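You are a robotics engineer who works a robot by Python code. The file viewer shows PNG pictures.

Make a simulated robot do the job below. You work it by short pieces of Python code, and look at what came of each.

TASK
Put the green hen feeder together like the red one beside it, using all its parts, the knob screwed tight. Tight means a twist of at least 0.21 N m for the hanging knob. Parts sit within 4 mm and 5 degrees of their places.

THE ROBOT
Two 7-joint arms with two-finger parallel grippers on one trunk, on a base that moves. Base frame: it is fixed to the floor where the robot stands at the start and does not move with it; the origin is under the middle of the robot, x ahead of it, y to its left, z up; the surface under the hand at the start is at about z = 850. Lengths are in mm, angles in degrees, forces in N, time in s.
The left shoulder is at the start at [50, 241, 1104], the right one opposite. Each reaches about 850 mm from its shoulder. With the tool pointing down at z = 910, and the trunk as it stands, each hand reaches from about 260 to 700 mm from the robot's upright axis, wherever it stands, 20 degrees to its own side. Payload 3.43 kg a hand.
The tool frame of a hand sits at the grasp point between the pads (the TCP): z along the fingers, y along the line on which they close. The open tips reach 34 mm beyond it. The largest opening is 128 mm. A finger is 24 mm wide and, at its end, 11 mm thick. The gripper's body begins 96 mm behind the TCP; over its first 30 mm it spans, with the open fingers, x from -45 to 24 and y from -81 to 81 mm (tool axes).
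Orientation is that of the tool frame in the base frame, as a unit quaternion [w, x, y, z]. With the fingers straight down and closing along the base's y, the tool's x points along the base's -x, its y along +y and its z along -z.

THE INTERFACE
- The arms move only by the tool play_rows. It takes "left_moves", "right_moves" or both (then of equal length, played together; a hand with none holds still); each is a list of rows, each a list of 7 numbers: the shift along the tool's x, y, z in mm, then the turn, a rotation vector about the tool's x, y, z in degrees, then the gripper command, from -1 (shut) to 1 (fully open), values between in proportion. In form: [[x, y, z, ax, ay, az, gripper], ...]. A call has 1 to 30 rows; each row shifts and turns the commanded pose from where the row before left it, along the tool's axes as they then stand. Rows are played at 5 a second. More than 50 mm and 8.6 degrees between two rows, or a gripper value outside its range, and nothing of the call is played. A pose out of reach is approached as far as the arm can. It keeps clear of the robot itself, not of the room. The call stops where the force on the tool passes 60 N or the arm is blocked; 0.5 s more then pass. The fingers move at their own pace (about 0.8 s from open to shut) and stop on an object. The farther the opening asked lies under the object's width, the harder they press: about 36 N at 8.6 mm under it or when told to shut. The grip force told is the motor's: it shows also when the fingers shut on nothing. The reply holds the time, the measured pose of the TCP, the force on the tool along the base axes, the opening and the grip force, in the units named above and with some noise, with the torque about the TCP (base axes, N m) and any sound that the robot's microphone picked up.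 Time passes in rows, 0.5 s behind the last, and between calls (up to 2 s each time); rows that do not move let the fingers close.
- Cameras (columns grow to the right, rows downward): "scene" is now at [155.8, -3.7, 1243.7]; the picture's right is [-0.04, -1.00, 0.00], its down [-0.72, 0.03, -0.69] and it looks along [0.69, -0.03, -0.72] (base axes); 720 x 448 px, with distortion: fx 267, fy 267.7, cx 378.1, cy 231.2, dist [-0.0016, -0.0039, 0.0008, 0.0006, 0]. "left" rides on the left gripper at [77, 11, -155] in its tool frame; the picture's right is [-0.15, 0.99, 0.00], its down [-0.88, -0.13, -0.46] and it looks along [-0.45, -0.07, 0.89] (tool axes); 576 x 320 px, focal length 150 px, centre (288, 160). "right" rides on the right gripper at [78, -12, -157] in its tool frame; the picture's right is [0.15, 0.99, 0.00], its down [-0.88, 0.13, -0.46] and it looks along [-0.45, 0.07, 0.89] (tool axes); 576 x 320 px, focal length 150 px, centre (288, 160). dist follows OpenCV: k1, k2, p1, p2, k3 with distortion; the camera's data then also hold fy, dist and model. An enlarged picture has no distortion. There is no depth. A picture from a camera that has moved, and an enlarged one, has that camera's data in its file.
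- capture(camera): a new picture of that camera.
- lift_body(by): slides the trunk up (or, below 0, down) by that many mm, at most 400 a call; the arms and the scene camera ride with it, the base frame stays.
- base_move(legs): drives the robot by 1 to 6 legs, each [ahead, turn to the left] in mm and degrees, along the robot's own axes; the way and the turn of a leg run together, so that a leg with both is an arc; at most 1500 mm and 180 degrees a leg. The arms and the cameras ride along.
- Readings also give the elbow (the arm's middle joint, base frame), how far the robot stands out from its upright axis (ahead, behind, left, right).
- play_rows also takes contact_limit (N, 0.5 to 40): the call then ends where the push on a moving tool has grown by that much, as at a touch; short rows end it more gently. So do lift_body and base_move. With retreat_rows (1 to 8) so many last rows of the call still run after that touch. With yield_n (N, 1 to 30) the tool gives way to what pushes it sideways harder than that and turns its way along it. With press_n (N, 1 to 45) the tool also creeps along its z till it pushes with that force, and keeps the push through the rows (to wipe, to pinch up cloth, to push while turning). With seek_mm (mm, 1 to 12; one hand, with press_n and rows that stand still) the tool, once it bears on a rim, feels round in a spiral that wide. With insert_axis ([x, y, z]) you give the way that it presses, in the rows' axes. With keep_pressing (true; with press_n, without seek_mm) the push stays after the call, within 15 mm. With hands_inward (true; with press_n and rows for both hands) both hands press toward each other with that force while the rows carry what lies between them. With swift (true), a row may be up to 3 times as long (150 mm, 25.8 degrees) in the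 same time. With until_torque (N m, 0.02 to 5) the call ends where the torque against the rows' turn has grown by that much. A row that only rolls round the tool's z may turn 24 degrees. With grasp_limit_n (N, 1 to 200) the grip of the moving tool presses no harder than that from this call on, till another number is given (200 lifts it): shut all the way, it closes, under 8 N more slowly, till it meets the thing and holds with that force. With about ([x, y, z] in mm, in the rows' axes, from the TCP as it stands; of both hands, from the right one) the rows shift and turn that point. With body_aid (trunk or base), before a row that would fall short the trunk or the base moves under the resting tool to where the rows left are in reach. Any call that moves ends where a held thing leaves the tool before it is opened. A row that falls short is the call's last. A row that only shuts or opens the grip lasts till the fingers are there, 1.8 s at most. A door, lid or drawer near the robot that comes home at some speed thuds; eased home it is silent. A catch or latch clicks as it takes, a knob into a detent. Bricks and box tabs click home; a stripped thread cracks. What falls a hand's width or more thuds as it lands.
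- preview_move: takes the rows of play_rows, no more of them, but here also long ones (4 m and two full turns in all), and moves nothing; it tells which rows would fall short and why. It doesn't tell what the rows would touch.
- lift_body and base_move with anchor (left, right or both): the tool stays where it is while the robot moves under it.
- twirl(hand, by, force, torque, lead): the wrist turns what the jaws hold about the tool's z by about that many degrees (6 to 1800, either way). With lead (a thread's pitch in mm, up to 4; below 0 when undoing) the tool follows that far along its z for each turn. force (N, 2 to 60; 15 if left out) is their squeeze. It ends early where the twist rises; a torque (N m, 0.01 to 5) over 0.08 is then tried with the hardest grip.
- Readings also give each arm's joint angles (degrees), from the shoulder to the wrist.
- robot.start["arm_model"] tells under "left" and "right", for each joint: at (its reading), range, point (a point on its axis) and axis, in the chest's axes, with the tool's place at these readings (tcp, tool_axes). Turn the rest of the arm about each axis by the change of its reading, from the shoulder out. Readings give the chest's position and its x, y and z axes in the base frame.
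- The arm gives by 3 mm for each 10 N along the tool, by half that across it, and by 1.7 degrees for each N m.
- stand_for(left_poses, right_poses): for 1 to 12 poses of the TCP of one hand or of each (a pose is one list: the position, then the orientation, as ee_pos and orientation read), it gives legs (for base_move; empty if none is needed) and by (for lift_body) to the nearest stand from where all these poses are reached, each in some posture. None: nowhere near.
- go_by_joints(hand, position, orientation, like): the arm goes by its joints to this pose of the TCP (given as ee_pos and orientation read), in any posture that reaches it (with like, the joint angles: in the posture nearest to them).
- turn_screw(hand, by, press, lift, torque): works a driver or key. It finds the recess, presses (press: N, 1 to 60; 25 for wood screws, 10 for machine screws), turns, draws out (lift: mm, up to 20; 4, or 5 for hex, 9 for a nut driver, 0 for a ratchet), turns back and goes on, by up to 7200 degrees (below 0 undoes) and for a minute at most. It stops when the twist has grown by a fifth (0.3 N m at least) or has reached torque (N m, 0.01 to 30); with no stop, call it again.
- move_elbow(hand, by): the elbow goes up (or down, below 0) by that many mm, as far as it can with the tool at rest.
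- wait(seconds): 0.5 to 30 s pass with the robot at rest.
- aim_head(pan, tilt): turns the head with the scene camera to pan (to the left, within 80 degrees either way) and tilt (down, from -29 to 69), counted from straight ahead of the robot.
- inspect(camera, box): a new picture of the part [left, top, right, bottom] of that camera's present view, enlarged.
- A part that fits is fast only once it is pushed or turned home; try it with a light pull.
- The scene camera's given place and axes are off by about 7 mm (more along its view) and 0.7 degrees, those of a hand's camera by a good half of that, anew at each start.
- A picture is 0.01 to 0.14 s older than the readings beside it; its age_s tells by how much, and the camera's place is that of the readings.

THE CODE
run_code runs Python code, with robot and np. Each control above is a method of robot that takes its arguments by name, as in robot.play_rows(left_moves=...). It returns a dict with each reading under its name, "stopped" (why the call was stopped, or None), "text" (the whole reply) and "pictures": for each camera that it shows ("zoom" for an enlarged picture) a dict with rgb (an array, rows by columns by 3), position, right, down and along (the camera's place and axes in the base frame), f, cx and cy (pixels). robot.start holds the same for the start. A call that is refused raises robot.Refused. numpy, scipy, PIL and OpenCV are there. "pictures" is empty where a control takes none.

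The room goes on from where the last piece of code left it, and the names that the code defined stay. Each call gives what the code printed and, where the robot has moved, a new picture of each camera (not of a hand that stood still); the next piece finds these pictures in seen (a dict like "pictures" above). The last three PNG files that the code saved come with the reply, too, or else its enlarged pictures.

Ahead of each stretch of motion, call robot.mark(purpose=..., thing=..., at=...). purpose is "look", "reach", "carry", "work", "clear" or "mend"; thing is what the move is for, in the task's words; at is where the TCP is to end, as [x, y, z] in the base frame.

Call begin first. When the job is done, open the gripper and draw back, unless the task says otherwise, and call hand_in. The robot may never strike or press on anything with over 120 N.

Request:
begin()

```text
The code runs in /workdir/runs/start0.
t: 0.0
left_ee_pos: [392.0, 202.8, 1143.4]
left_orientation: [0.001, -0.001, 1.0, 0.0]
left_contact_force: [0.2, 0.0, -0.6]
left_torque: [-0.01, 0.02, 0.03]
left_grip_width: 128.0
left_finger_force: 0.0
left_joint angles: [123.8, 41.4, -82.9, 95.3, 120.5, -115.2, 62.6]
left_elbow: [252.4, 430.3, 1242.5]
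right_ee_pos: [353.1, -118.7, 1119.3]
right_orientation: [-0.001, 0.001, 1.0, 0.0]
right_contact_force: [0.2, -0.8, 0.5]
right_torque: [0.0, 0.0, -0.01]
right_grip_width: 128.2
right_finger_force: 0.0
right_joint angles: [113.1, 30.4, -69.2, 102.6, -60.8, 115.2, -97.3]
right_elbow: [301.8, -383.0, 1218.4]
trunk travel left (down, up): [-275.0, 126.0]
robot x, y, heading: [0.1, -0.1, 0.1]
stands out: [437.0, 280.0, 496.0, 448.0]
chest position: [0.5, -0.3, 1104.1]
chest axes: [[1.0, 0.0, 0.0], [0.0, 1.0, 0.0], [0.0, 0.0, 1.0]]
head pan, tilt: [-2.4, 46.3]
at 0 s; pictures: scene, right, left
```

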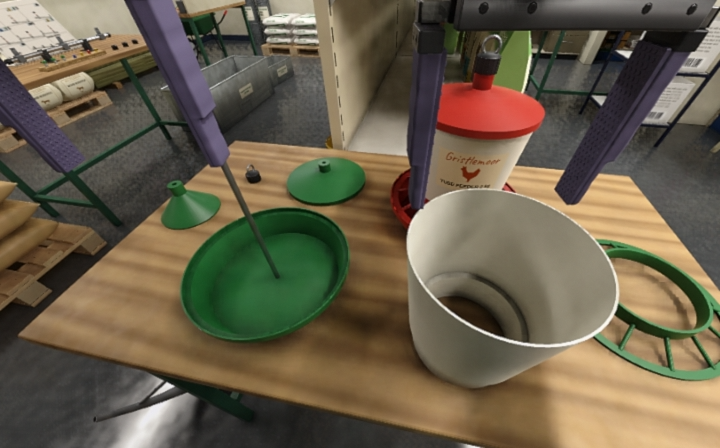

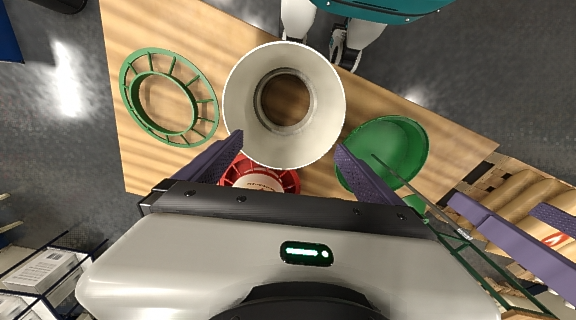

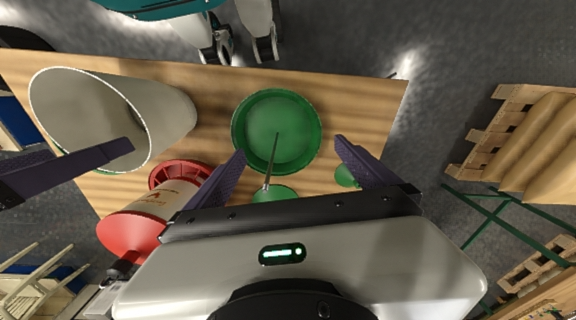

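```python
import numpy as np, json
from PIL import Image
print(robot.start.keys())
for k,p in robot.start['pictures'].items():
    print(k, {kk:(vv if kk!='rgb' else vv.shape) for kk,vv in p.items()})
print(json.dumps(robot.start['arm_model'],default=str))
S0=robot.start['pictures']
r=robot.inspect(camera='scene',box=[380,20,580,240])
print(r['text'])
Z1=r['pictures']['zoom']
print({kk:(vv if kk!='rgb' else vv.shape) for kk,vv in Z1.items()})
r=robot.inspect(camera='scene',box=[140,130,380,260])
Z2=r['pictures']['zoom']
r=robot.inspect(camera='scene',box=[160,130,380,350])
Z3=r['pictures']['zoom']
```

```text
dict_keys(['stopped', 'text', 't', 'left_ee_pos', 'left_orientation', 'left_contact_force', 'left_torque', 'left_grip_width', 'left_finger_force', 'left_joint angles', 'left_elbow', 'right_ee_pos', 'right_orientation', 'right_contact_force', 'right_torque', 'right_grip_width', 'right_finger_force', 'right_joint angles', 'right_elbow', 'trunk travel left (down, up)', 'robot x, y, heading', 'stands out', 'chest position', 'chest axes', 'head pan, tilt', 'pictures', 'arm_model'])
scene {'position': array([ 155.8,   -3.7, 1243.7]), 'right': array([-0.0425, -0.9991,  0.    ]), 'down': array([-0.7225,  0.0308, -0.6907]), 'along': array([ 0.6901, -0.0294, -0.7232]), 'f': 267.0, 'cx': 378.1, 'cy': 231.2, 'fy': 267.7, 'dist': array([-0.0016, -0.0039,  0.0008,  0.0006,  0.    ]), 'model': 'radial', 'age_s': 0.032, 'rgb': (448, 720, 3)}
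right {'position': array([ 275.3, -129.1, 1276.8]), 'right': array([-1.456e-01,  9.893e-01,  5.000e-04]), 'down': array([0.8809, 0.1294, 0.4552]), 'along': array([ 0.4502,  0.0667, -0.8904]), 'f': 149.5, 'cx': 288.0, 'cy': 160.0, 'age_s': 0.034, 'rgb': (320, 576, 3)}
left {'position': array([ 314.5,  213.9, 1299.3]), 'right': array([ 0.1456,  0.9894, -0.003 ]), 'down': array([ 0.8812, -0.1283,  0.455 ]), 'along': array([ 0.4497, -0.0688, -0.8905]), 'f': 149.5, 'cx': 288.0, 'cy': 160.0, 'age_s': 0.034, 'rgb': (320, 576, 3)}
{"left": {"at": [123.77, 41.37, -82.94, 95.27, 120.51, -115.17, 62.59], "range": [[-66.0, 170.0], [-23.0, 147.0], [-147.0, 147.0], [2.0, 144.0], [-164.0, 164.0], [-115.0, 115.0], [-172.0, 172.0]], "point": [[50.0, 176.8, 0.0], [50.0, 241.2, 0.0], [108.0, 302.6, 38.8], [252.9, 431.2, 138.6], [306.3, 365.9, 188.7], [391.5, 202.3, 275.7], [391.5, 202.2, 220.7]], "axis": [[0.0, -1.0, 0.0], [-0.5558, 0.0, 0.8313], [-0.6238, -0.661, -0.4171], [0.6191, -0.0923, -0.7799], [-0.4177, 0.8023, -0.4265], [-0.8872, -0.4613, 0.0011], [0.0004, 0.0017, 1.0]], "slides": [false, false, false, false, false, false, false], "tcp": [391.4, 201.9, 39.7], "tool_axes": [[-1.0, -0.001, 0.0004], [-0.001, 1.0, -0.0017], [-0.0004, -0.0017, -1.0]]}, "right": {"at": [113.09, 30.35, -69.2, 102.64, -60.75, 115.16, -97.26], "range": [[-66.0, 170.0], [-23.0, 147.0], [-147.0, 147.0], [2.0, 144.0], [-164.0, 164.0], [-115.0, 115.0], [-172.0, 172.0]], "point": [[50.0, -176.7, 0.0], [50.0, -241.1, 0.0], [123.8, -288.1, 31.5], [302.0, -381.7, 115.1], [329.8, -301.8, 164.8], [353.1, -118.7, 251.6], [353.1, -118.7, 196.6]], "axis": [[0.0, -1.0, 0.0], [0.3921, 0.0, -0.9199], [0.7938, -0.5054, 0.3384], [-0.5316, -0.3064, 0.7896], [0.1146, 0.8977, 0.4255], [-0.992, 0.1266, 0.0], [0.0, 0.0003, -1.0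]], "slides": [false, false, false, false, false, false, false], "tcp": [353.1, -118.6, 15.6], "tool_axes": [[-1.0, 0.0002, 0.0], [0.0002, 1.0, 0.0003], [0.0, 0.0003, -1.0]]}}
2.03 times; it has an f, cx and cy of its own
{'position': array([ 155.8,   -3.7, 1243.7]), 'right': array([-0.0425, -0.9991,  0.    ]), 'down': array([-0.7225,  0.0308, -0.6907]), 'along': array([ 0.6901, -0.0294, -0.7232]), 'f': 542.7, 'cx': 151.5, 'cy': 432.0, 'age_s': 0.032, 'rgb': (450, 720, 3)}
at 0 s; pictures: 002_zoom.png, 003_zoom.png, 004_zoom.png
```

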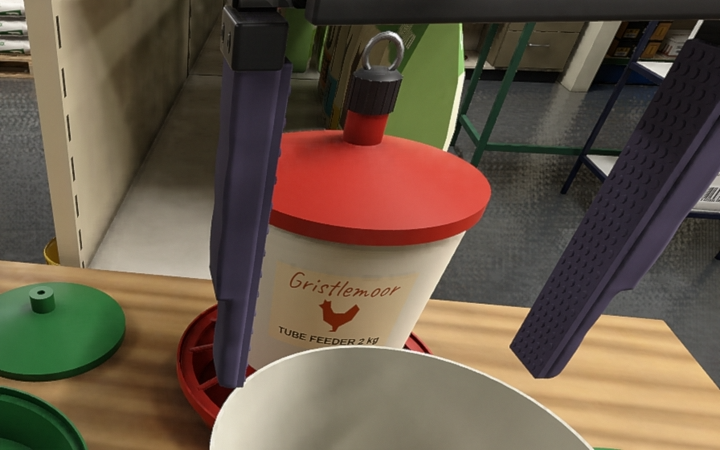

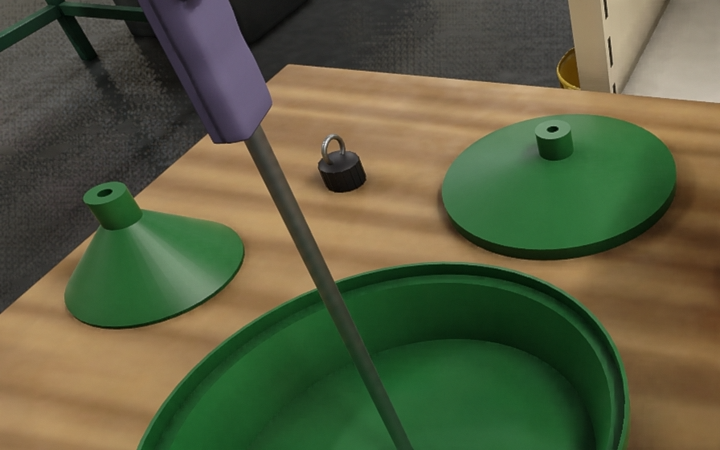

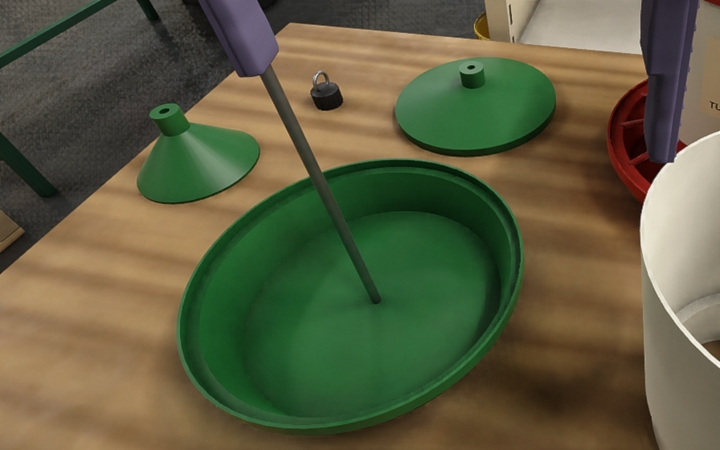

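```python
r=robot.inspect(camera='right',box=[110,30,240,160])
Z4=r['pictures']['zoom']; print(r['text'])
r=robot.inspect(camera='right',box=[210,30,360,205])
Z5=r['pictures']['zoom']
r=robot.inspect(camera='left',box=[80,140,240,290])
Z6=r['pictures']['zoom']
print(Z6['rgb'].shape)
import os; print(os.listdir('.'))
```

```text
2.46 times; it has an f, cx and cy of its own
(320, 576, 3)
['now.json', '.link', '.new', '.mark', '.shown', 'printed.txt', 'pics']
at 0 s; pictures: 005_zoom.png, 006_zoom.png, 007_zoom.png
```

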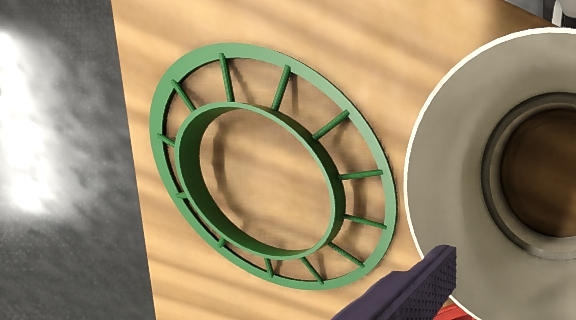

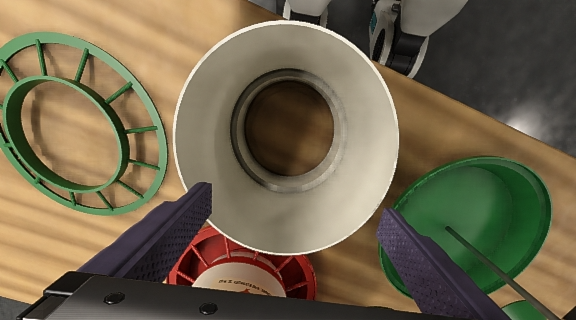

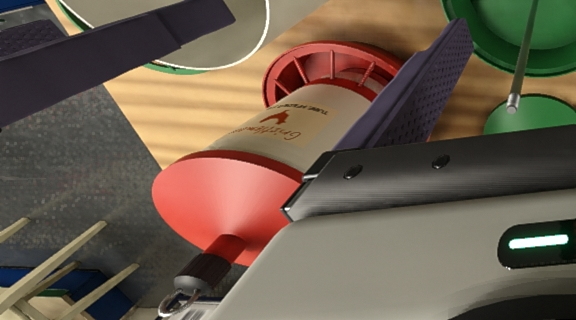

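```python
r=robot.inspect(camera='scene',box=[390,170,640,400])
Z7=r['pictures']['zoom']; print(r['text'])
r=robot.inspect(camera='scene',box=[570,220,720,400])
Z8=r['pictures']['zoom']
r=robot.inspect(camera='left',box=[215,80,375,215])
Z9=r['pictures']['zoom']
```

```text
1.95 times; it has an f, cx and cy of its own
at 0 s; pictures: 008_zoom.png, 009_zoom.png, 010_zoom.png
```

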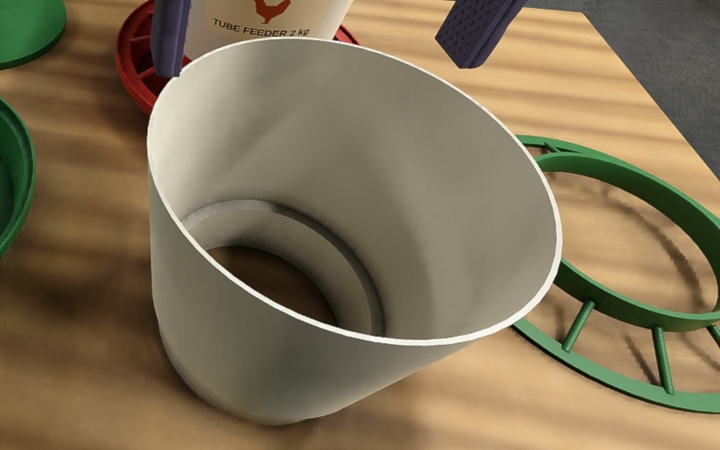

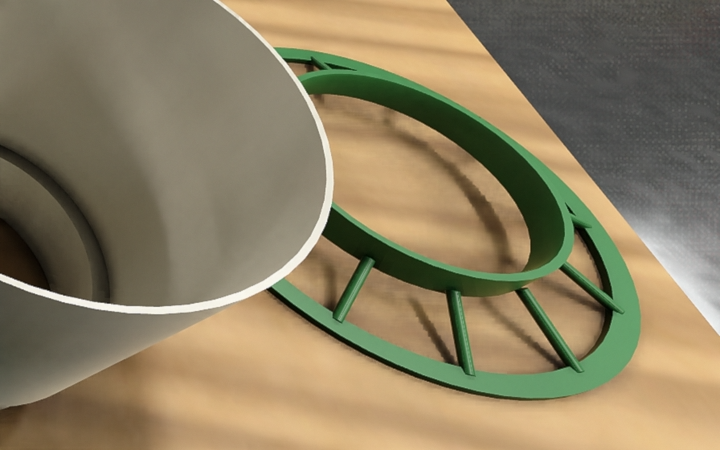

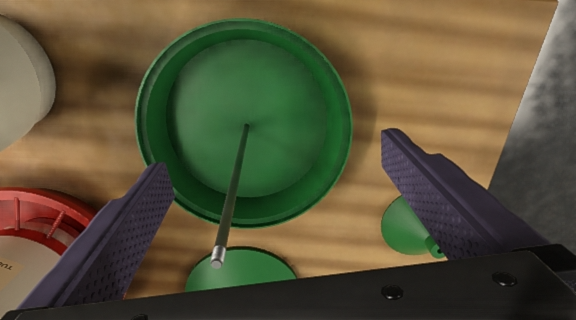

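```python
import cv2
from scipy.optimize import least_squares
from scipy.spatial.transform import Rotation as Rot
def cam_axes(p): return np.array([p['right'],p['down'],p['along']],float)
def proj(p,X):
    X=np.atleast_2d(X).astype(float)
    c=(X-p['position'])@cam_axes(p).T
    x=c[:,0]/c[:,2]; y=c[:,1]/c[:,2]
    if p.get('dist') is not None:
        k1,k2,p1,p2,k3=p['dist']; r2=x*x+y*y
        rad=1+k1*r2+k2*r2*r2+k3*r2**3
        x,y=x*rad+2*p1*x*y+p2*(r2+2*x*x), y*rad+p1*(r2+2*y*y)+2*p2*x*y
    return np.stack([p['f']*x+p['cx'],p.get('fy',p['f'])*y+p['cy']],1)
def ray(p,uv):
    u,v=uv
    x=(u-p['cx'])/p['f']; y=(v-p['cy'])/p.get('fy',p['f'])
    if p.get('dist') is not None:
        K=np.eye(3); q=cv2.undistortPoints(np.array([[[x,y]]],float),K,np.array(p['dist'],float))[0,0]; x,y=q
    d=np.array([x,y,1.])@cam_axes(p); return d/np.linalg.norm(d)
def atz(p,uv,z):
    d=ray(p,uv); return p['position']+d*(z-p['position'][2])/d[2]
def tri(obs):
    A=np.zeros((3,3));b=np.zeros(3)
    for p,uv in obs:
        d=ray(p,uv);M=np.eye(3)-np.outer(d,d);A+=M;b+=M@p['position']
    X=np.linalg.solve(A,b)
    return X,[round(float(np.linalg.norm(np.cross(X-p['position'],ray(p,uv)))),1) for p,uv in obs]
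np.set_printoptions(precision=1,suppress=True)
print('rod base',tri([(Z3,(377,301)),(Z9,(247,125)),(S0['right'],(396,180))][:2]))
print('rod top',tri([(Z9,(217,262)),(Z5,(449,230))]))
print('cone top',tri([(Z2,(105,192)),(Z9,(440,252))]))
print('knob',atz(Z2,(345,180),850),'lid',atz(Z2,(560,190),850),'cone',atz(Z2,(155,265),850))
print('table corners', atz(S0['scene'],(19,336),850),atz(S0['scene'],(236,141),850),atz(S0['scene'],(637,174),850))
print('corner',tri([(S0['scene'],(19,336)),(S0['left'],(409,80)),(S0['right'],(499,145))]))
print('red knob',tri([(Z1,(378,72)),(Z6,(190,288))]))
```

```text
rod base (array([442.2, 163.5, 837.2]), [5.7, 5.7])
rod top (array([ 453.4,  110.8, 1001.3]), [73.9, 73.9])
cone top (array([628.1, 395.5, 915.2]), [5.2, 5.2])
knob [723.  282.6 850. ] lid [701.2 100.9 850. ] cone [620.1 394.4 850. ]
table corners [337.6 531.2 850. ] [925.3 393.  850. ] [ 707.2 -695.1  850. ]
corner (array([347.4, 540.2, 842.3]), [6.4, 6.9, 2.3])
red knob (array([ 603.9, -184.8, 1138.8]), [1.8, 1.8])
at 0 s; pictures: none, as the robot has not moved
```

```python
def hires(camera,box,s=4.0):
    W,H=(720,448) if camera=='scene' else (576,320)
    tw,th=W/s,H/s
    l,t,r_,b=box
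    nx=max(1,int(np.ceil((r_-l)/(tw*0.9)))); ny=max(1,int(np.ceil((b-t)/(th*0.9))))
    f0=267.0 if camera=='scene' else 149.5
    cx0,cy0=(378.1,231.2) if camera=='scene' else (288.,160.)
    F=f0*s; CX=(cx0-l)*s; CY=(cy0-t)*s
    ow,oh=int((r_-l)*s),int((b-t)*s)
    out=np.zeros((oh,ow,3),np.uint8); best=np.full((oh,ow),1e9,np.float32)
    yy,xx=np.mgrid[0:oh,0:ow].astype(np.float32)
    for i in range(nx):
        for j in range(ny):
            cxm=l+(i+.5)*(r_-l)/nx; cym=t+(j+.5)*(b-t)/ny
            x0=min(max(cxm-tw/2,0),W-tw); y0=min(max(cym-th/2,0),H-th)
            z=robot.inspect(camera=camera,box=[int(round(x0)),int(round(y0)),int(round(x0+tw)),int(round(y0+th))])['pictures']['zoom']
            mx=((xx-CX)/F*z['f']+z['cx']).astype(np.float32); my=((yy-CY)/F*z['f']+z['cy']).astype(np.float32)
            h,w=z['rgb'].shape[:2]
            im=cv2.remap(np.ascontiguousarray(z['rgb']),mx,my,cv2.INTER_LINEAR,borderMode=cv2.BORDER_REPLICATE)
            d=np.maximum(np.abs(mx-w/2)/(w/2),np.abs(my-h/2)/(h/2))
            m=d<best; out[m]=im[m]; best[m]=d[m]
    p={k:z[k] for k in ('position','right','down','along')}
    p.update(f=F,cx=CX,cy=CY,rgb=out,cam=camera)
    return p
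def save(p,name,box=None,k=1,marks=None,grid=None):
    im=(p['rgb'] if isinstance(p,dict) else p).copy()
    l,t=0,0
    if box is not None:
        l,t,r_,b=[int(v) for v in box]; l=max(l,0);t=max(t,0); im=im[t:b,l:r_]
    im=np.ascontiguousarray(cv2.resize(im,None,fx=k,fy=k,interpolation=cv2.INTER_CUBIC if k>1 else cv2.INTER_AREA))
    if marks:
        for pts,col in marks:
            for u,v in np.atleast_2d(pts):
                if np.isfinite(u) and abs(u)<1e5 and abs(v)<1e5:
                    cv2.circle(im,(int(round((u-l+.5)*k-.5)),int(round((v-t+.5)*k-.5))),1,col,-1)
    if grid:
        h,w=im.shape[:2]
        for x in range((l//grid+1)*grid,int(l+w/k),grid):
            X=int((x-l)*k); cv2.line(im,(X,0),(X,8),(255,255,0),1); cv2.putText(im,str(x),(X-12,20),0,0.35,(255,255,0),1)
        for y in range((t//grid+1)*grid,int(t+h/k),grid):
            Y=int((y-t)*k); cv2.line(im,(0,Y),(8,Y),(255,255,0),1); cv2.putText(im,str(y),(10,Y+4),0,0.35,(255,255,0),1)
    Image.fromarray(im).save(name)
HS=hires('scene',[0,0,720,448],4)
HL=hires('left',[0,40,440,310],4)
HR=hires('right',[90,0,510,240],4)
save(HS,'a.png',k=0.5); save(HL,'b.png',k=0.8); save(HR,'c.png',k=0.8)
```

```text
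at 0 s; pictures: a.png, b.png, c.png
```

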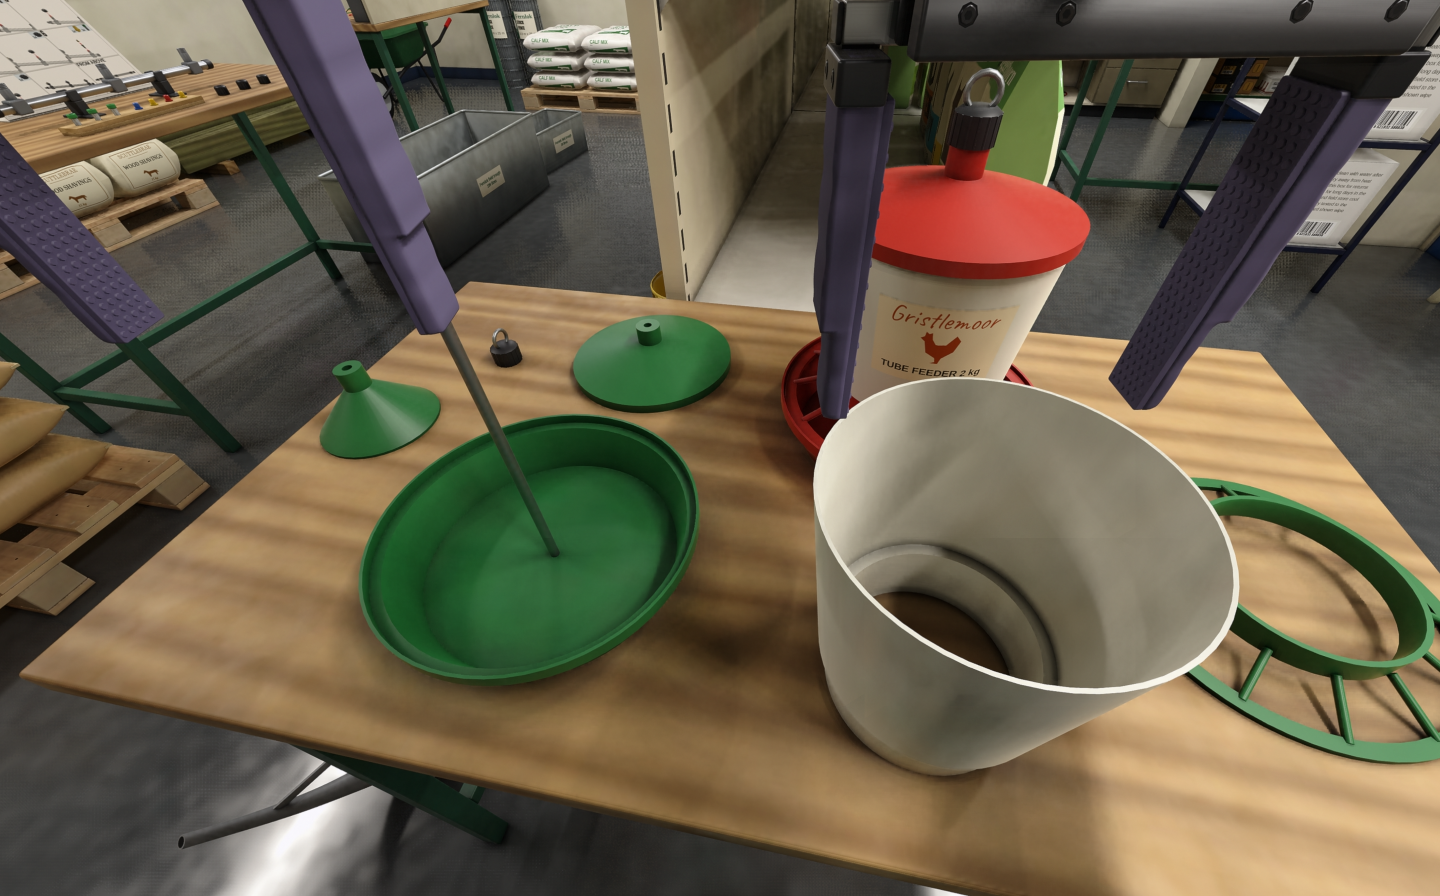

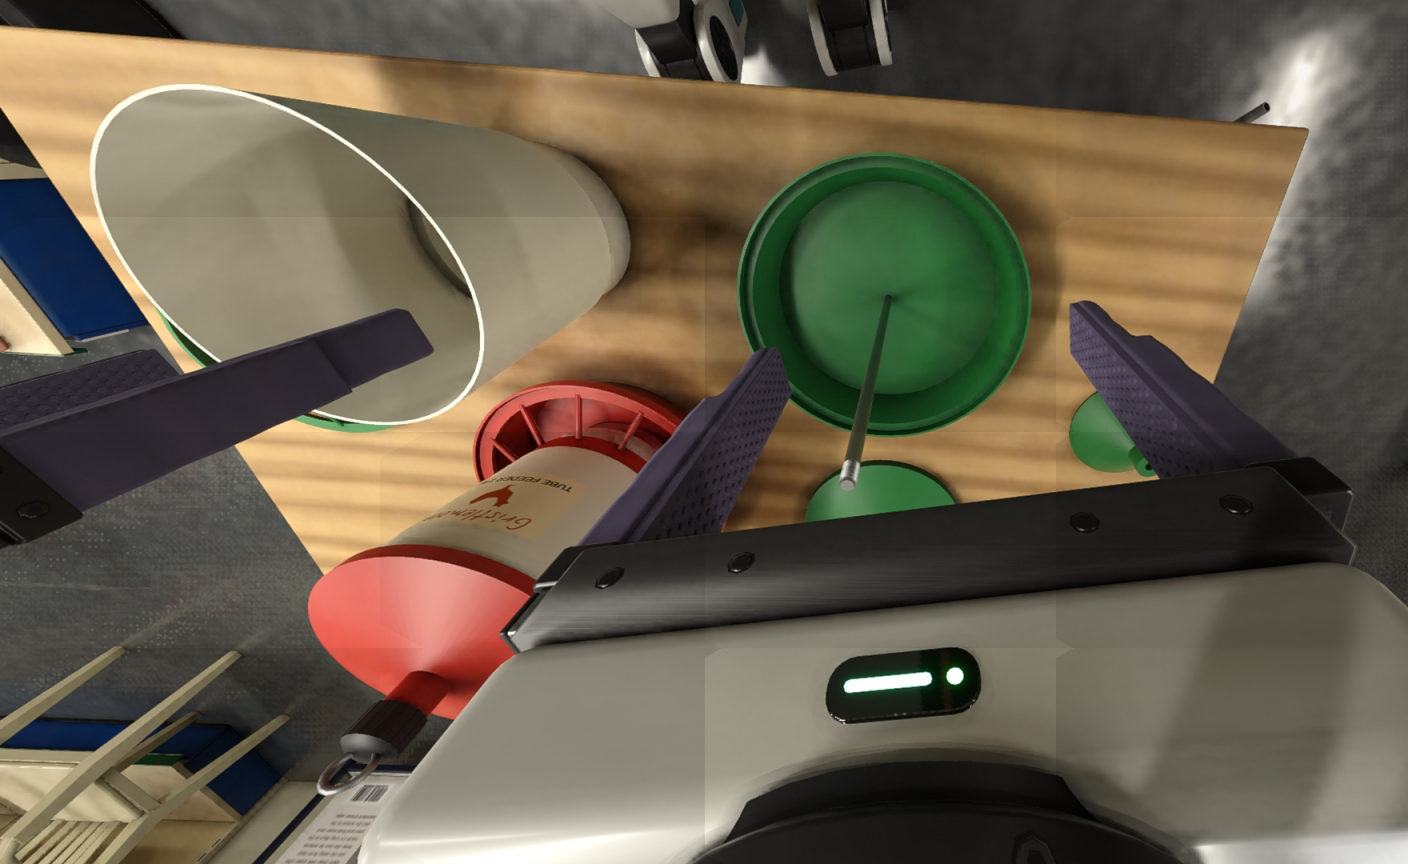

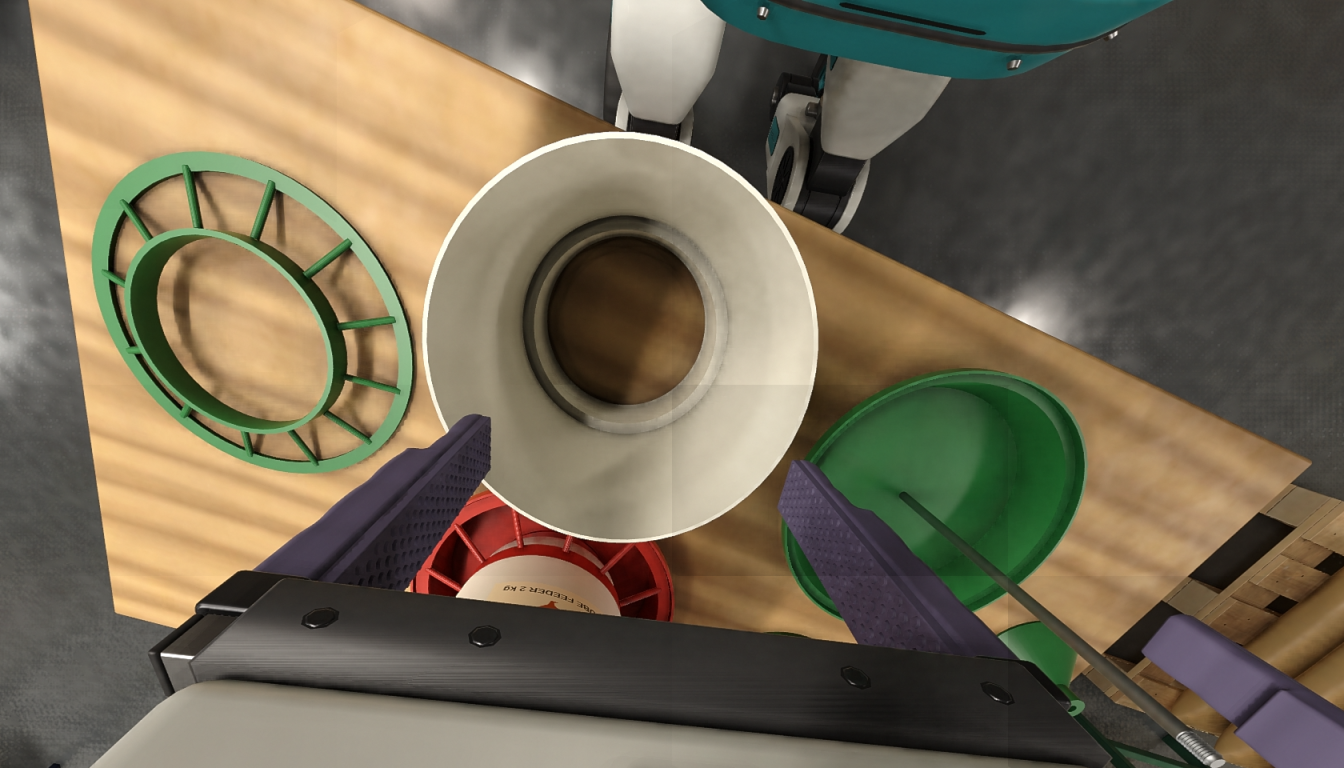

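```python
A=hires('left',[135,145,235,215],6); save(A,'a.png',k=2)
B=hires('right',[210,145,310,200],6); save(B,'b.png',k=2)
C=hires('scene',[380,25,560,240],6); save(C,'c.png',k=0.9)
```

```text
at 0 s; pictures: a.png, b.png, c.png
```

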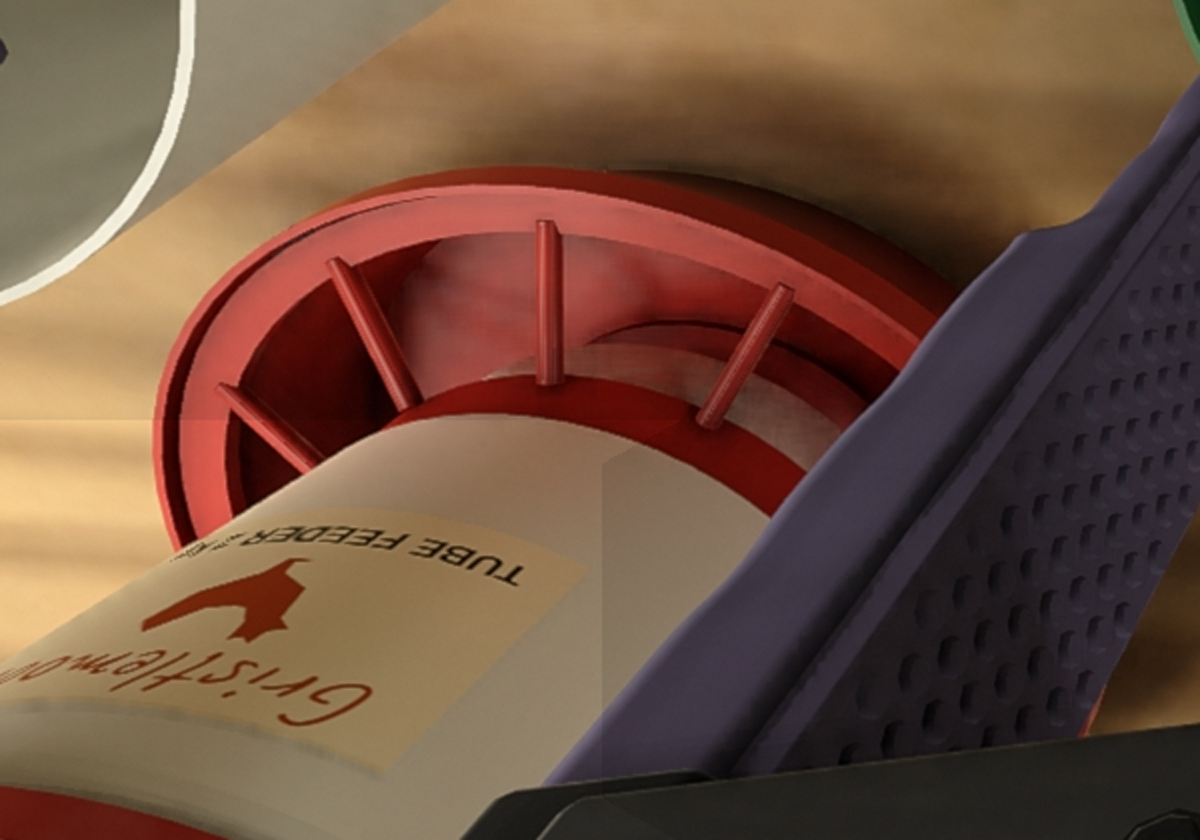

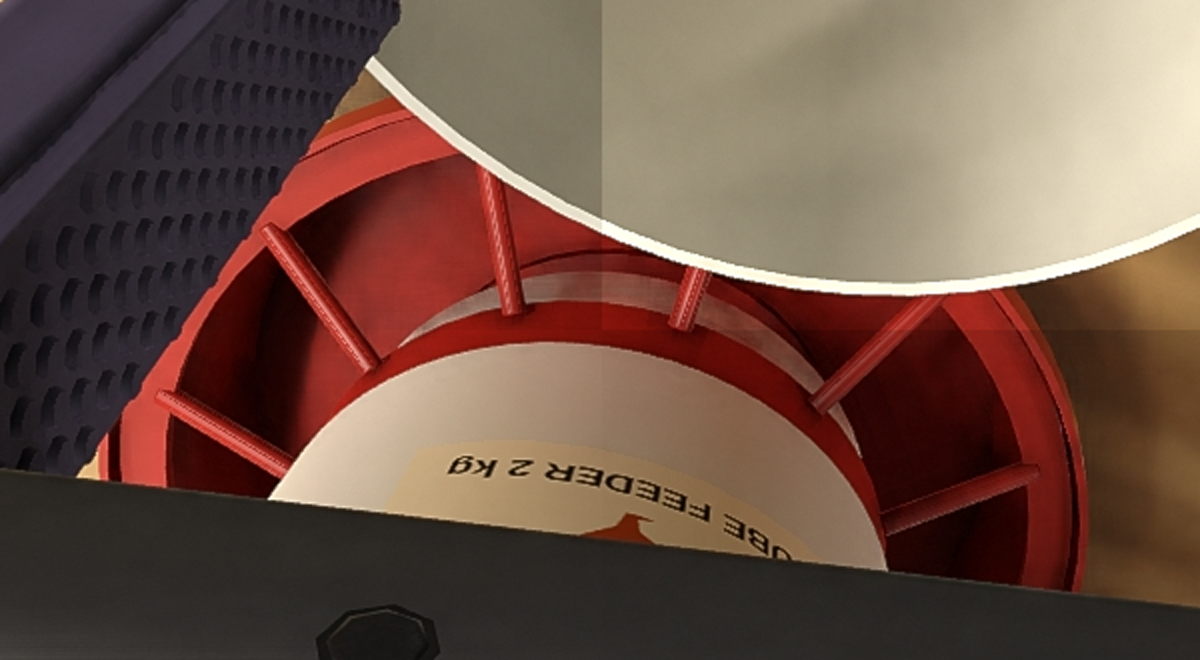

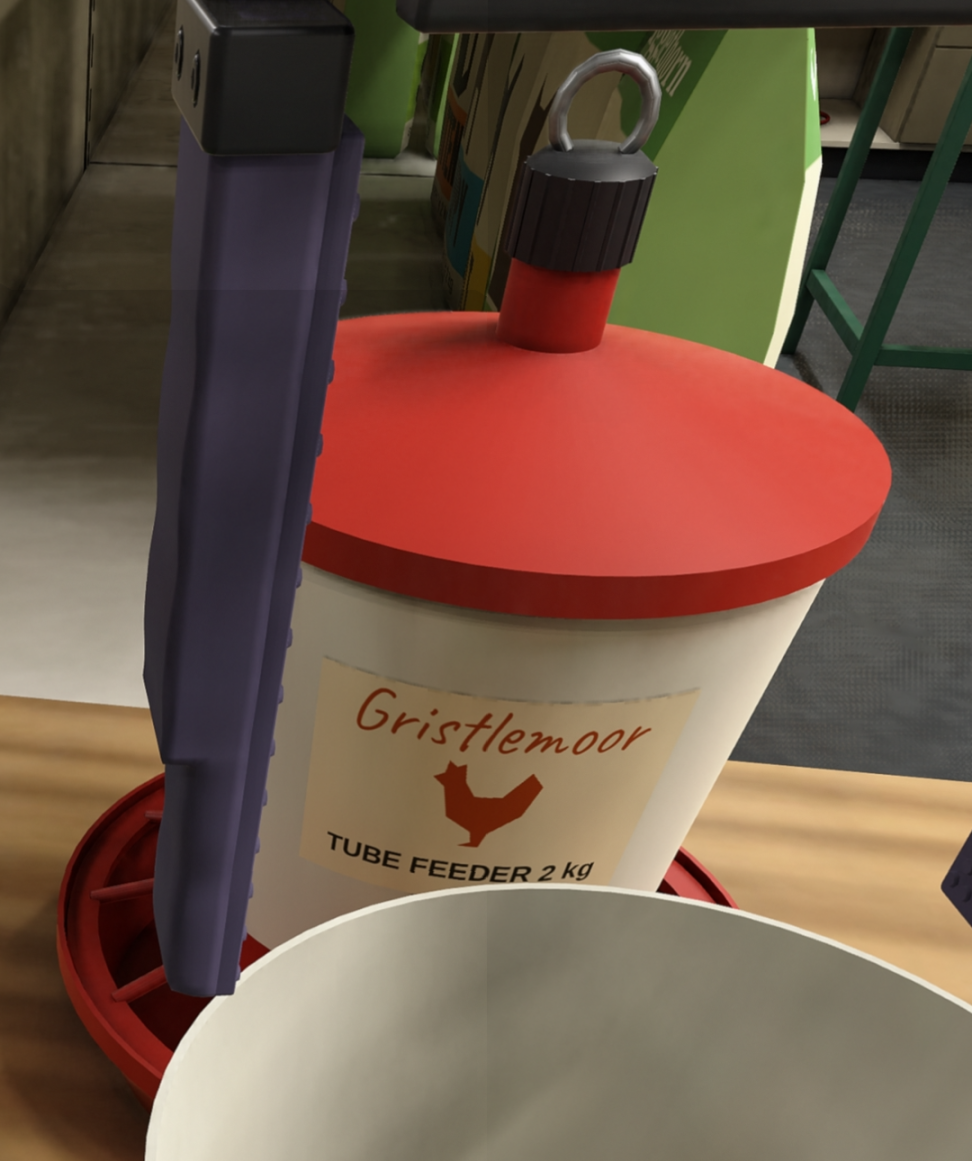

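```python
def circ(c,r,n=120,a0=0,a1=360,R=None):
    a=np.radians(np.linspace(a0,a1,n,endpoint=False))
    P=np.stack([r*np.cos(a),r*np.sin(a),0*a],1)
    if R is not None: P=P@R.T
    return P+np.array(c,float)
def rays(p,uv):
    uv=np.atleast_2d(uv).astype(float)
    d=np.stack([(uv[:,0]-p['cx'])/p['f'],(uv[:,1]-p['cy'])/p['f'],np.ones(len(uv))],1)@cam_axes(p)
    return d/np.linalg.norm(d,axis=1)[:,None]
def circ_res(p,uv,c,r,R=None):
    # signed image distance (px) of uv from projected circle
    uv=np.atleast_2d(uv).astype(float)
    d=rays(p,uv); R_=np.eye(3) if R is None else R
    o=(p['position']-np.array(c))@R_; d=d@R_
    X=o+d*(-o[2]/d[:,2])[:,None]
    a=np.arctan2(X[:,1],X[:,0])
    for it in range(3):
        f=lambda a: proj(p,np.stack([r*np.cos(a),r*np.sin(a),0*a],1)@R_.T+np.array(c))
        q=f(a); T=(f(a+1e-4)-q)/1e-4
        if it<2: a=a+np.clip(((uv-q)*T).sum(1)/(T*T).sum(1),-.3,.3)
    T/=np.linalg.norm(T,axis=1)[:,None]
    return (uv-q)[:,0]*T[:,1]-(uv-q)[:,1]*T[:,0]
def fitc(obs,x0,z=None):
    def f(x):
        c=[x[0],x[1],x[2] if z is None else z]
        return np.concatenate([circ_res(p,uv,c,x[3]) for p,uv in obs]+[[1e-3*(x[2]-x0[2])]])
    s=least_squares(f,np.array(x0,float),loss='soft_l1'); x=s.x.copy()
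    if z is not None: x[2]=z
    return x,np.sqrt(np.mean(s.fun**2))
sS=lambda l:np.array(l)*2.0+0.5
sH=lambda l:np.array(l)/0.8
hopS=sS([(814,487),(870,397),(963,378),(1100,410),(1190,478),(1239,578),(1200,662),(1095,693),(950,659),(850,573)])
hopL=sH([(90,175),(130,98),(192,84),(300,119),(400,184),(465,265),(485,340),(455,403),(385,425),(130,280)])
hopR=sH([(423,340),(480,190),(620,131),(760,194),(818,340),(750,491),(617,542),(500,502)])
print('hopper rim',fitc([(HS,hopS),(HL,hopL),(HR,hopR)],[340,-130,1040,88]))
panS=sS([(360,575),(400,493),(480,437),(576,415),(660,435),(699,505)])
panL=sH([(737,290),(780,192),(880,152),(985,192),(1031,295),(985,396),(890,436)])
panR=sH([(830,428),(900,381),(965,368),(1050,393),(1086,465),(1050,550),(800,587)])
print('pan rim',fitc([(HS,panS),(HL,panL),(HR,panR)],[440,160,890,110]))
gS=sS([(1215,478),(1300,507),(1200,685),(1300,739),(1397,760)])
gR=sH([(92,255),(120,180),(197,151),(290,178),(370,250),(412,360),(385,440),(310,472),(200,435),(125,358)])
print('guard outer',fitc([(HS,gS),(HR,gR)],[370,-380,853,105]))
cS=sS([(1237,495),(1320,514),(1400,572),(1434,630),(1375,666)])
cR=sH([(124,288),(150,240),(195,228),(270,250),(325,305),(344,365),(320,418),(275,433),(200,410),(145,355)])
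print('collar top outer',fitc([(HS,cS),(HR,cR)],[370,-380,880,65]))
print('rod top',tri([(HL,sH((848,484))),(HR,sH((1218,763)))]))
print('rod base',tri([(HL,sH((889,297))),(HR,sH((903,495))),(HS,sS((555,553)))]))
print('corner',tri([(HL,sH((1309,129))),(HR,sH((1311,463))),(HS,sS((21,676)))]))
print('corner2',tri([(HR,sH((115,612))),(HS,sS((1260,352)))]))
print('cone top',tri([(HL,sH((1148,466))),(HR,sH((1076,708))),(HS,sS((347,368)))]))
```

```text
hopper rim (array([ 325.8, -139.7, 1035.3,   98.4]), np.float64(18.06280496424262))
pan rim (array([436.4, 163.9, 890.7, 131.6]), np.float64(7.794034362098585))
guard outer (array([ 370.8, -434.9,  847.5,  126.1]), np.float64(4.296386121776676))
collar top outer (array([  53743.7, -119084.6,     926.7,  130129.6]), np.float64(75.17591326644765))
rod top (array([ 437.3,  163.7, 1136.1]), [2.2, 2.2])
rod base (array([438.1, 163.8, 844.8]), [7.1, 3.1, 4.7])
corner (array([347. , 540.8, 842.2]), [8.0, 2.9, 6.7])
corner2 (array([ 682.8, -640.9,  863.5]), [5.3, 5.3])
cone top (array([617. , 389.3, 922.9]), [6.0, 2.4, 4.6])
at 0 s; pictures: none, as the robot has not moved
```

```python
from scipy.ndimage import map_coordinates, gaussian_filter1d
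from scipy.interpolate import splprep, splev
def chan(p,kind):
    im=p['rgb'].astype(np.float32)
    if kind=='green': return (im[...,1]-im[...,0])/(im[...,0]+im[...,1]+20)*255
    if kind=='red': return (im[...,0]-im[...,1])/(im[...,0]+im[...,1]+20)*255
    if kind=='lum': return im.mean(2)
    if kind=='blue': return im[...,2]
def snap(p,pts,nrm,kind,w=6,sign=-1,ridge=False,thr=2.0):
    I=chan(p,kind); s=np.arange(-w,w+.01,.25); out=[]
    h,wd=I.shape
    for q,n in zip(pts,nrm):
        if not(w+3<q[0]<wd-w-3 and w+3<q[1]<h-w-3): continue
        t=np.array([-n[1],n[0]])
        pr=np.mean([map_coordinates(I,[q[1]+s*n[1]+k*t[1],q[0]+s*n[0]+k*t[0]],order=1) for k in(-2,-1,0,1,2)],0)
        g=gaussian_filter1d(pr,4,order=1)*4*sign if not ridge else -gaussian_filter1d(pr,6,order=2)*16
        i=int(np.argmax(g))
        if 2<i<len(s)-3 and g[i]>thr: out.append(q+s[i]*n)
    return np.array(out)
def ell_pts(uv,n=90):
    (cx,cy),(a,b),ang=cv2.fitEllipseDirect(np.array(uv,np.float32)); t=np.linspace(0,2*np.pi,n,endpoint=False); ang=np.radians(ang)
    R=np.array([[np.cos(ang),-np.sin(ang)],[np.sin(ang),np.cos(ang)]])
    P=np.stack([a/2*np.cos(t),b/2*np.sin(t)],1)@R.T+[cx,cy]
    N=np.stack([np.cos(t)/a,np.sin(t)/b],1)@R.T; N/=np.linalg.norm(N,axis=1)[:,None]
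    return P,N
def ell_clean(uv,tol=1.2):
    uv=np.array(uv)
    for tl in (6,3,2,tol):
        P,N=ell_pts(uv,2000); d=np.min(np.linalg.norm(uv[:,None]-P[None],axis=2),1); uv=uv[d<max(tl,np.percentile(d,60))]
    return uv
def snap_ell(p,uv,kind,w=6,sign=-1,ridge=False,keep=None,thr=2.0,n=90):
    P,N=ell_pts(uv,n)
    if keep is not None:
        m=np.array([keep(q) for q in P]); P,N=P[m],N[m]
    return ell_clean(snap(p,P,N,kind,w,sign,ridge,thr))
E={}
E['hopS']=snap_ell(HS,hopS,'blue',10,ridge=True,thr=.8)
E['hopL']=snap_ell(HL,hopL,'blue',8,ridge=True,thr=2)
E['hopR']=snap_ell(HR,hopR,'blue',8,ridge=True,thr=1.5)
E['panL']=snap_ell(HL,panL,'green',6)
E['panS']=snap_ell(HS,np.vstack([panS,sS([(400,655),(490,676),(600,648),(670,585)])]),'green',8,keep=lambda q:q[1]<1160-(q[0]-720)*0.22)
E['panR']=snap_ell(HR,panR,'green',8,keep=lambda q:q[0]>1250 or q[1]>690)
E['gR']=snap_ell(HR,gR,'green',8)
E['gS']=snap(HS,*ell_pts(np.vstack([gS,sS([(1440,605),(1440,756),(1150,640)])])),'green',10)
save(HS,'a.png',box=[600,700,2880,1600],k=.6,marks=[(E['hopS'],(255,0,0)),(E['panS'],(255,0,255)),(E['gS'],(255,0,255))])
save(HL,'b.png',box=[0,50,1400,650],k=1,marks=[(E['hopL'],(255,0,0)),(E['panL'],(255,0,255))])
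save(HR,'c.png',box=[50,120,1450,850],k=1,marks=[(E['hopR'],(255,0,0)),(E['panR'],(255,0,255)),(E['gR'],(255,0,255))])
```

```text
at 0 s; pictures: a.png, b.png, c.png
```

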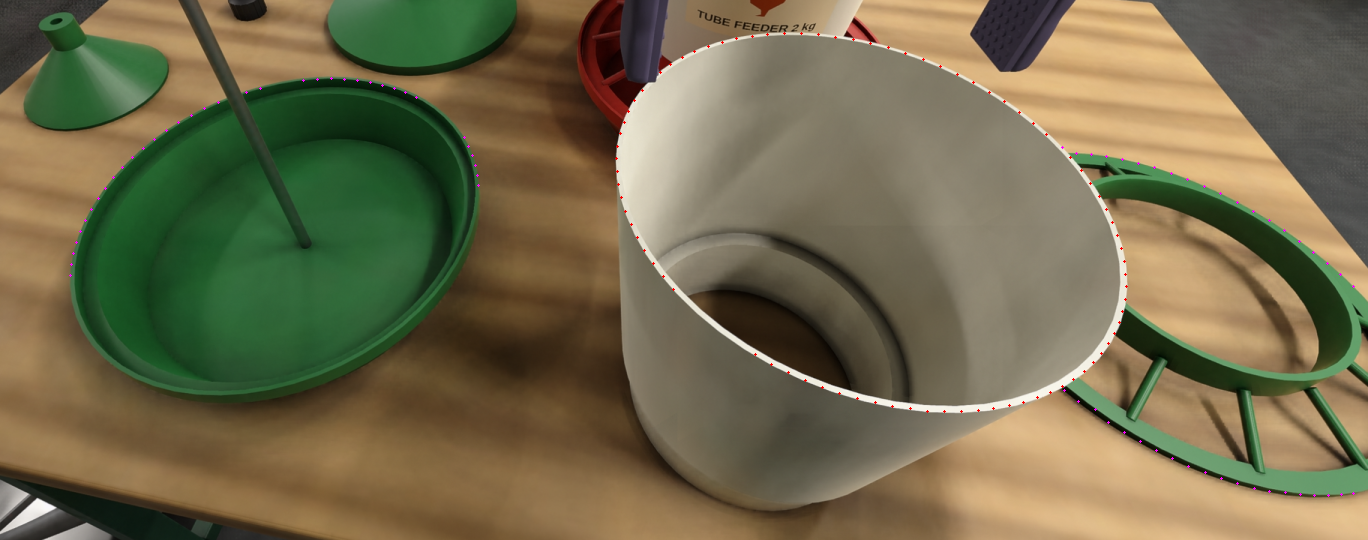

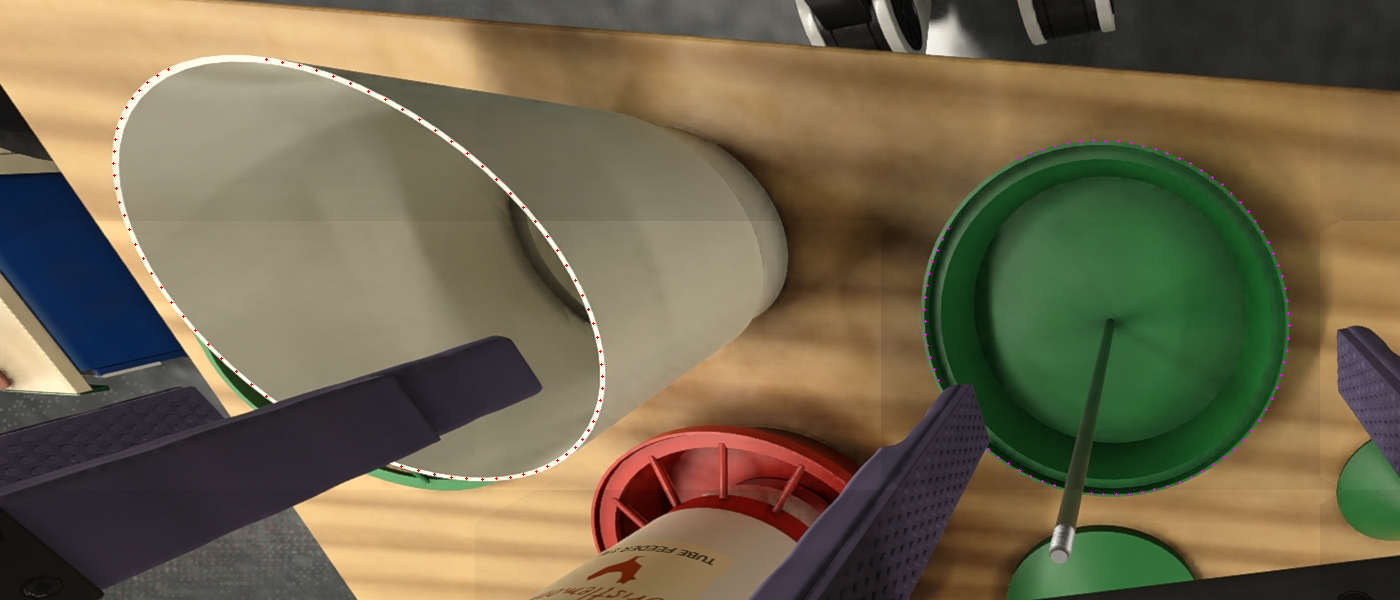

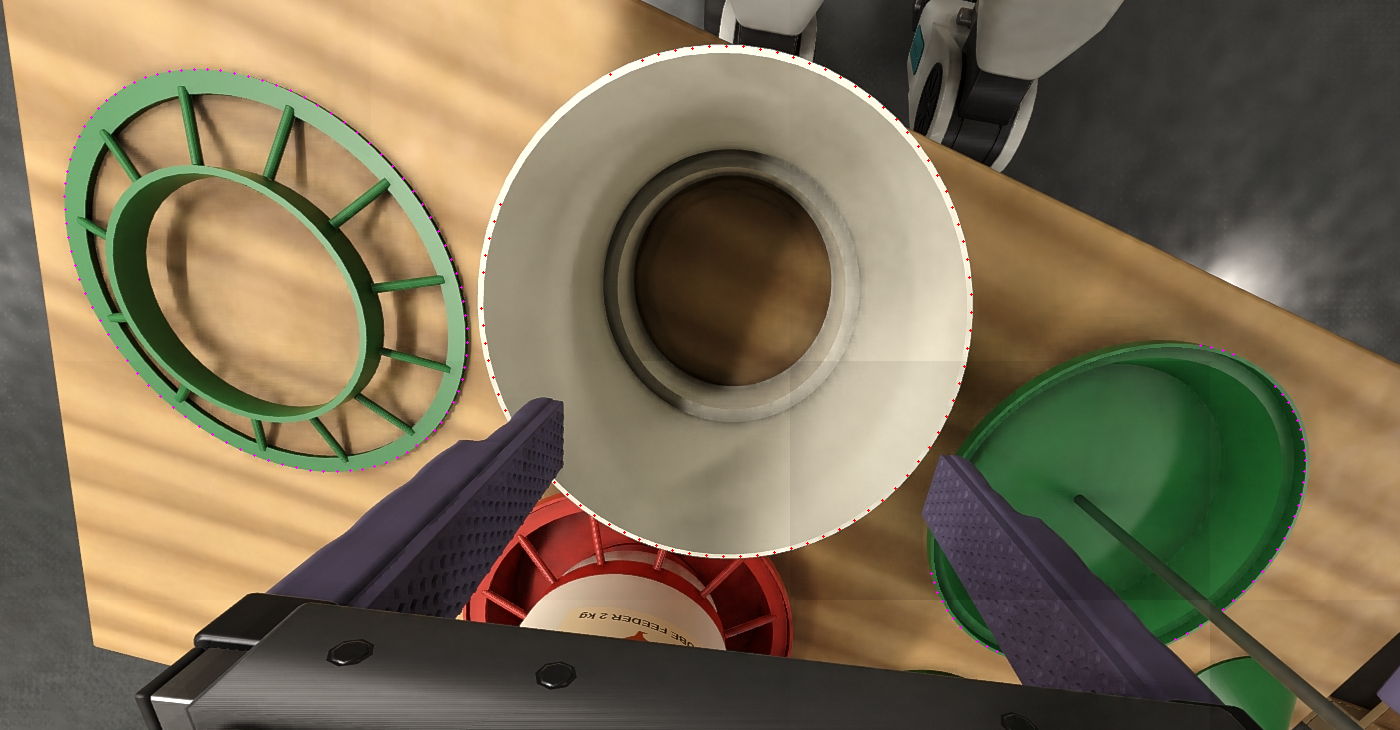

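```python
def qR(q): return Rot.from_quat([q[1],q[2],q[3],q[0]]).as_matrix()
def Rq(R):
    q=Rot.from_matrix(R).as_quat(); return [q[3],q[0],q[1],q[2]]
def pose(r,h): return np.array(r[h+'_ee_pos'],float),qR(r[h+'_orientation'])
def tipcorners(r,h):
    p,R=pose(r,h); w=r[h+'_grip_width']/2
    return np.array([p+R@np.array([sx*12,sy*(w+t),34]) for sy in(1,-1) for t in(0,11) for sx in(1,-1)])
TC=np.vstack([tipcorners(robot.start,'left'),tipcorners(robot.start,'right')])
def tile(items,name,size=400,cols=4):
    ims=[]
    for p,c,half,marks in items:
        l,t=int(c[0]-half),int(c[1]-half); k=size/(2*half)
        M=np.array([[k,0,(-l+.5)*k-.5],[0,k,(-t+.5)*k-.5]])
        im=cv2.warpAffine(np.ascontiguousarray(p['rgb']),M,(size,size),flags=cv2.INTER_CUBIC)
        im=np.clip(255*(im/255.)**0.7,0,255).astype(np.uint8)
        for pts,col in marks or []:
            for u,v in np.atleast_2d(pts):
                if abs(u)<1e4 and abs(v)<1e4: cv2.circle(im,(int(round((u-l+.5)*k-.5)),int(round((v-t+.5)*k-.5))),2,col,-1)
        cv2.putText(im,f'{l},{t} k={k:.2f}',(4,14),0,0.45,(255,255,0),1)
        ims.append(im)
    while len(ims)%cols: ims.append(np.zeros_like(ims[0]))
    Image.fromarray(np.vstack([np.hstack(ims[i:i+cols]) for i in range(0,len(ims),cols)])).save(name)
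its=[]
for i in range(4):
    q=proj(HS,TC[4*i:4*i+4]); its.append((HS,q.mean(0),100,[(q,(255,0,0))]))
for P,idx in ((HL,[0,1,2]),(HR,[2,3,1])):
    for i in idx:
        q=proj(P,TC[4*i:4*i+4]); its.append((P,q.mean(0),66.6667,[(q,(255,0,0))]))
tile(its,'a.png')
```

```text
at 0 s; pictures: a.png
```

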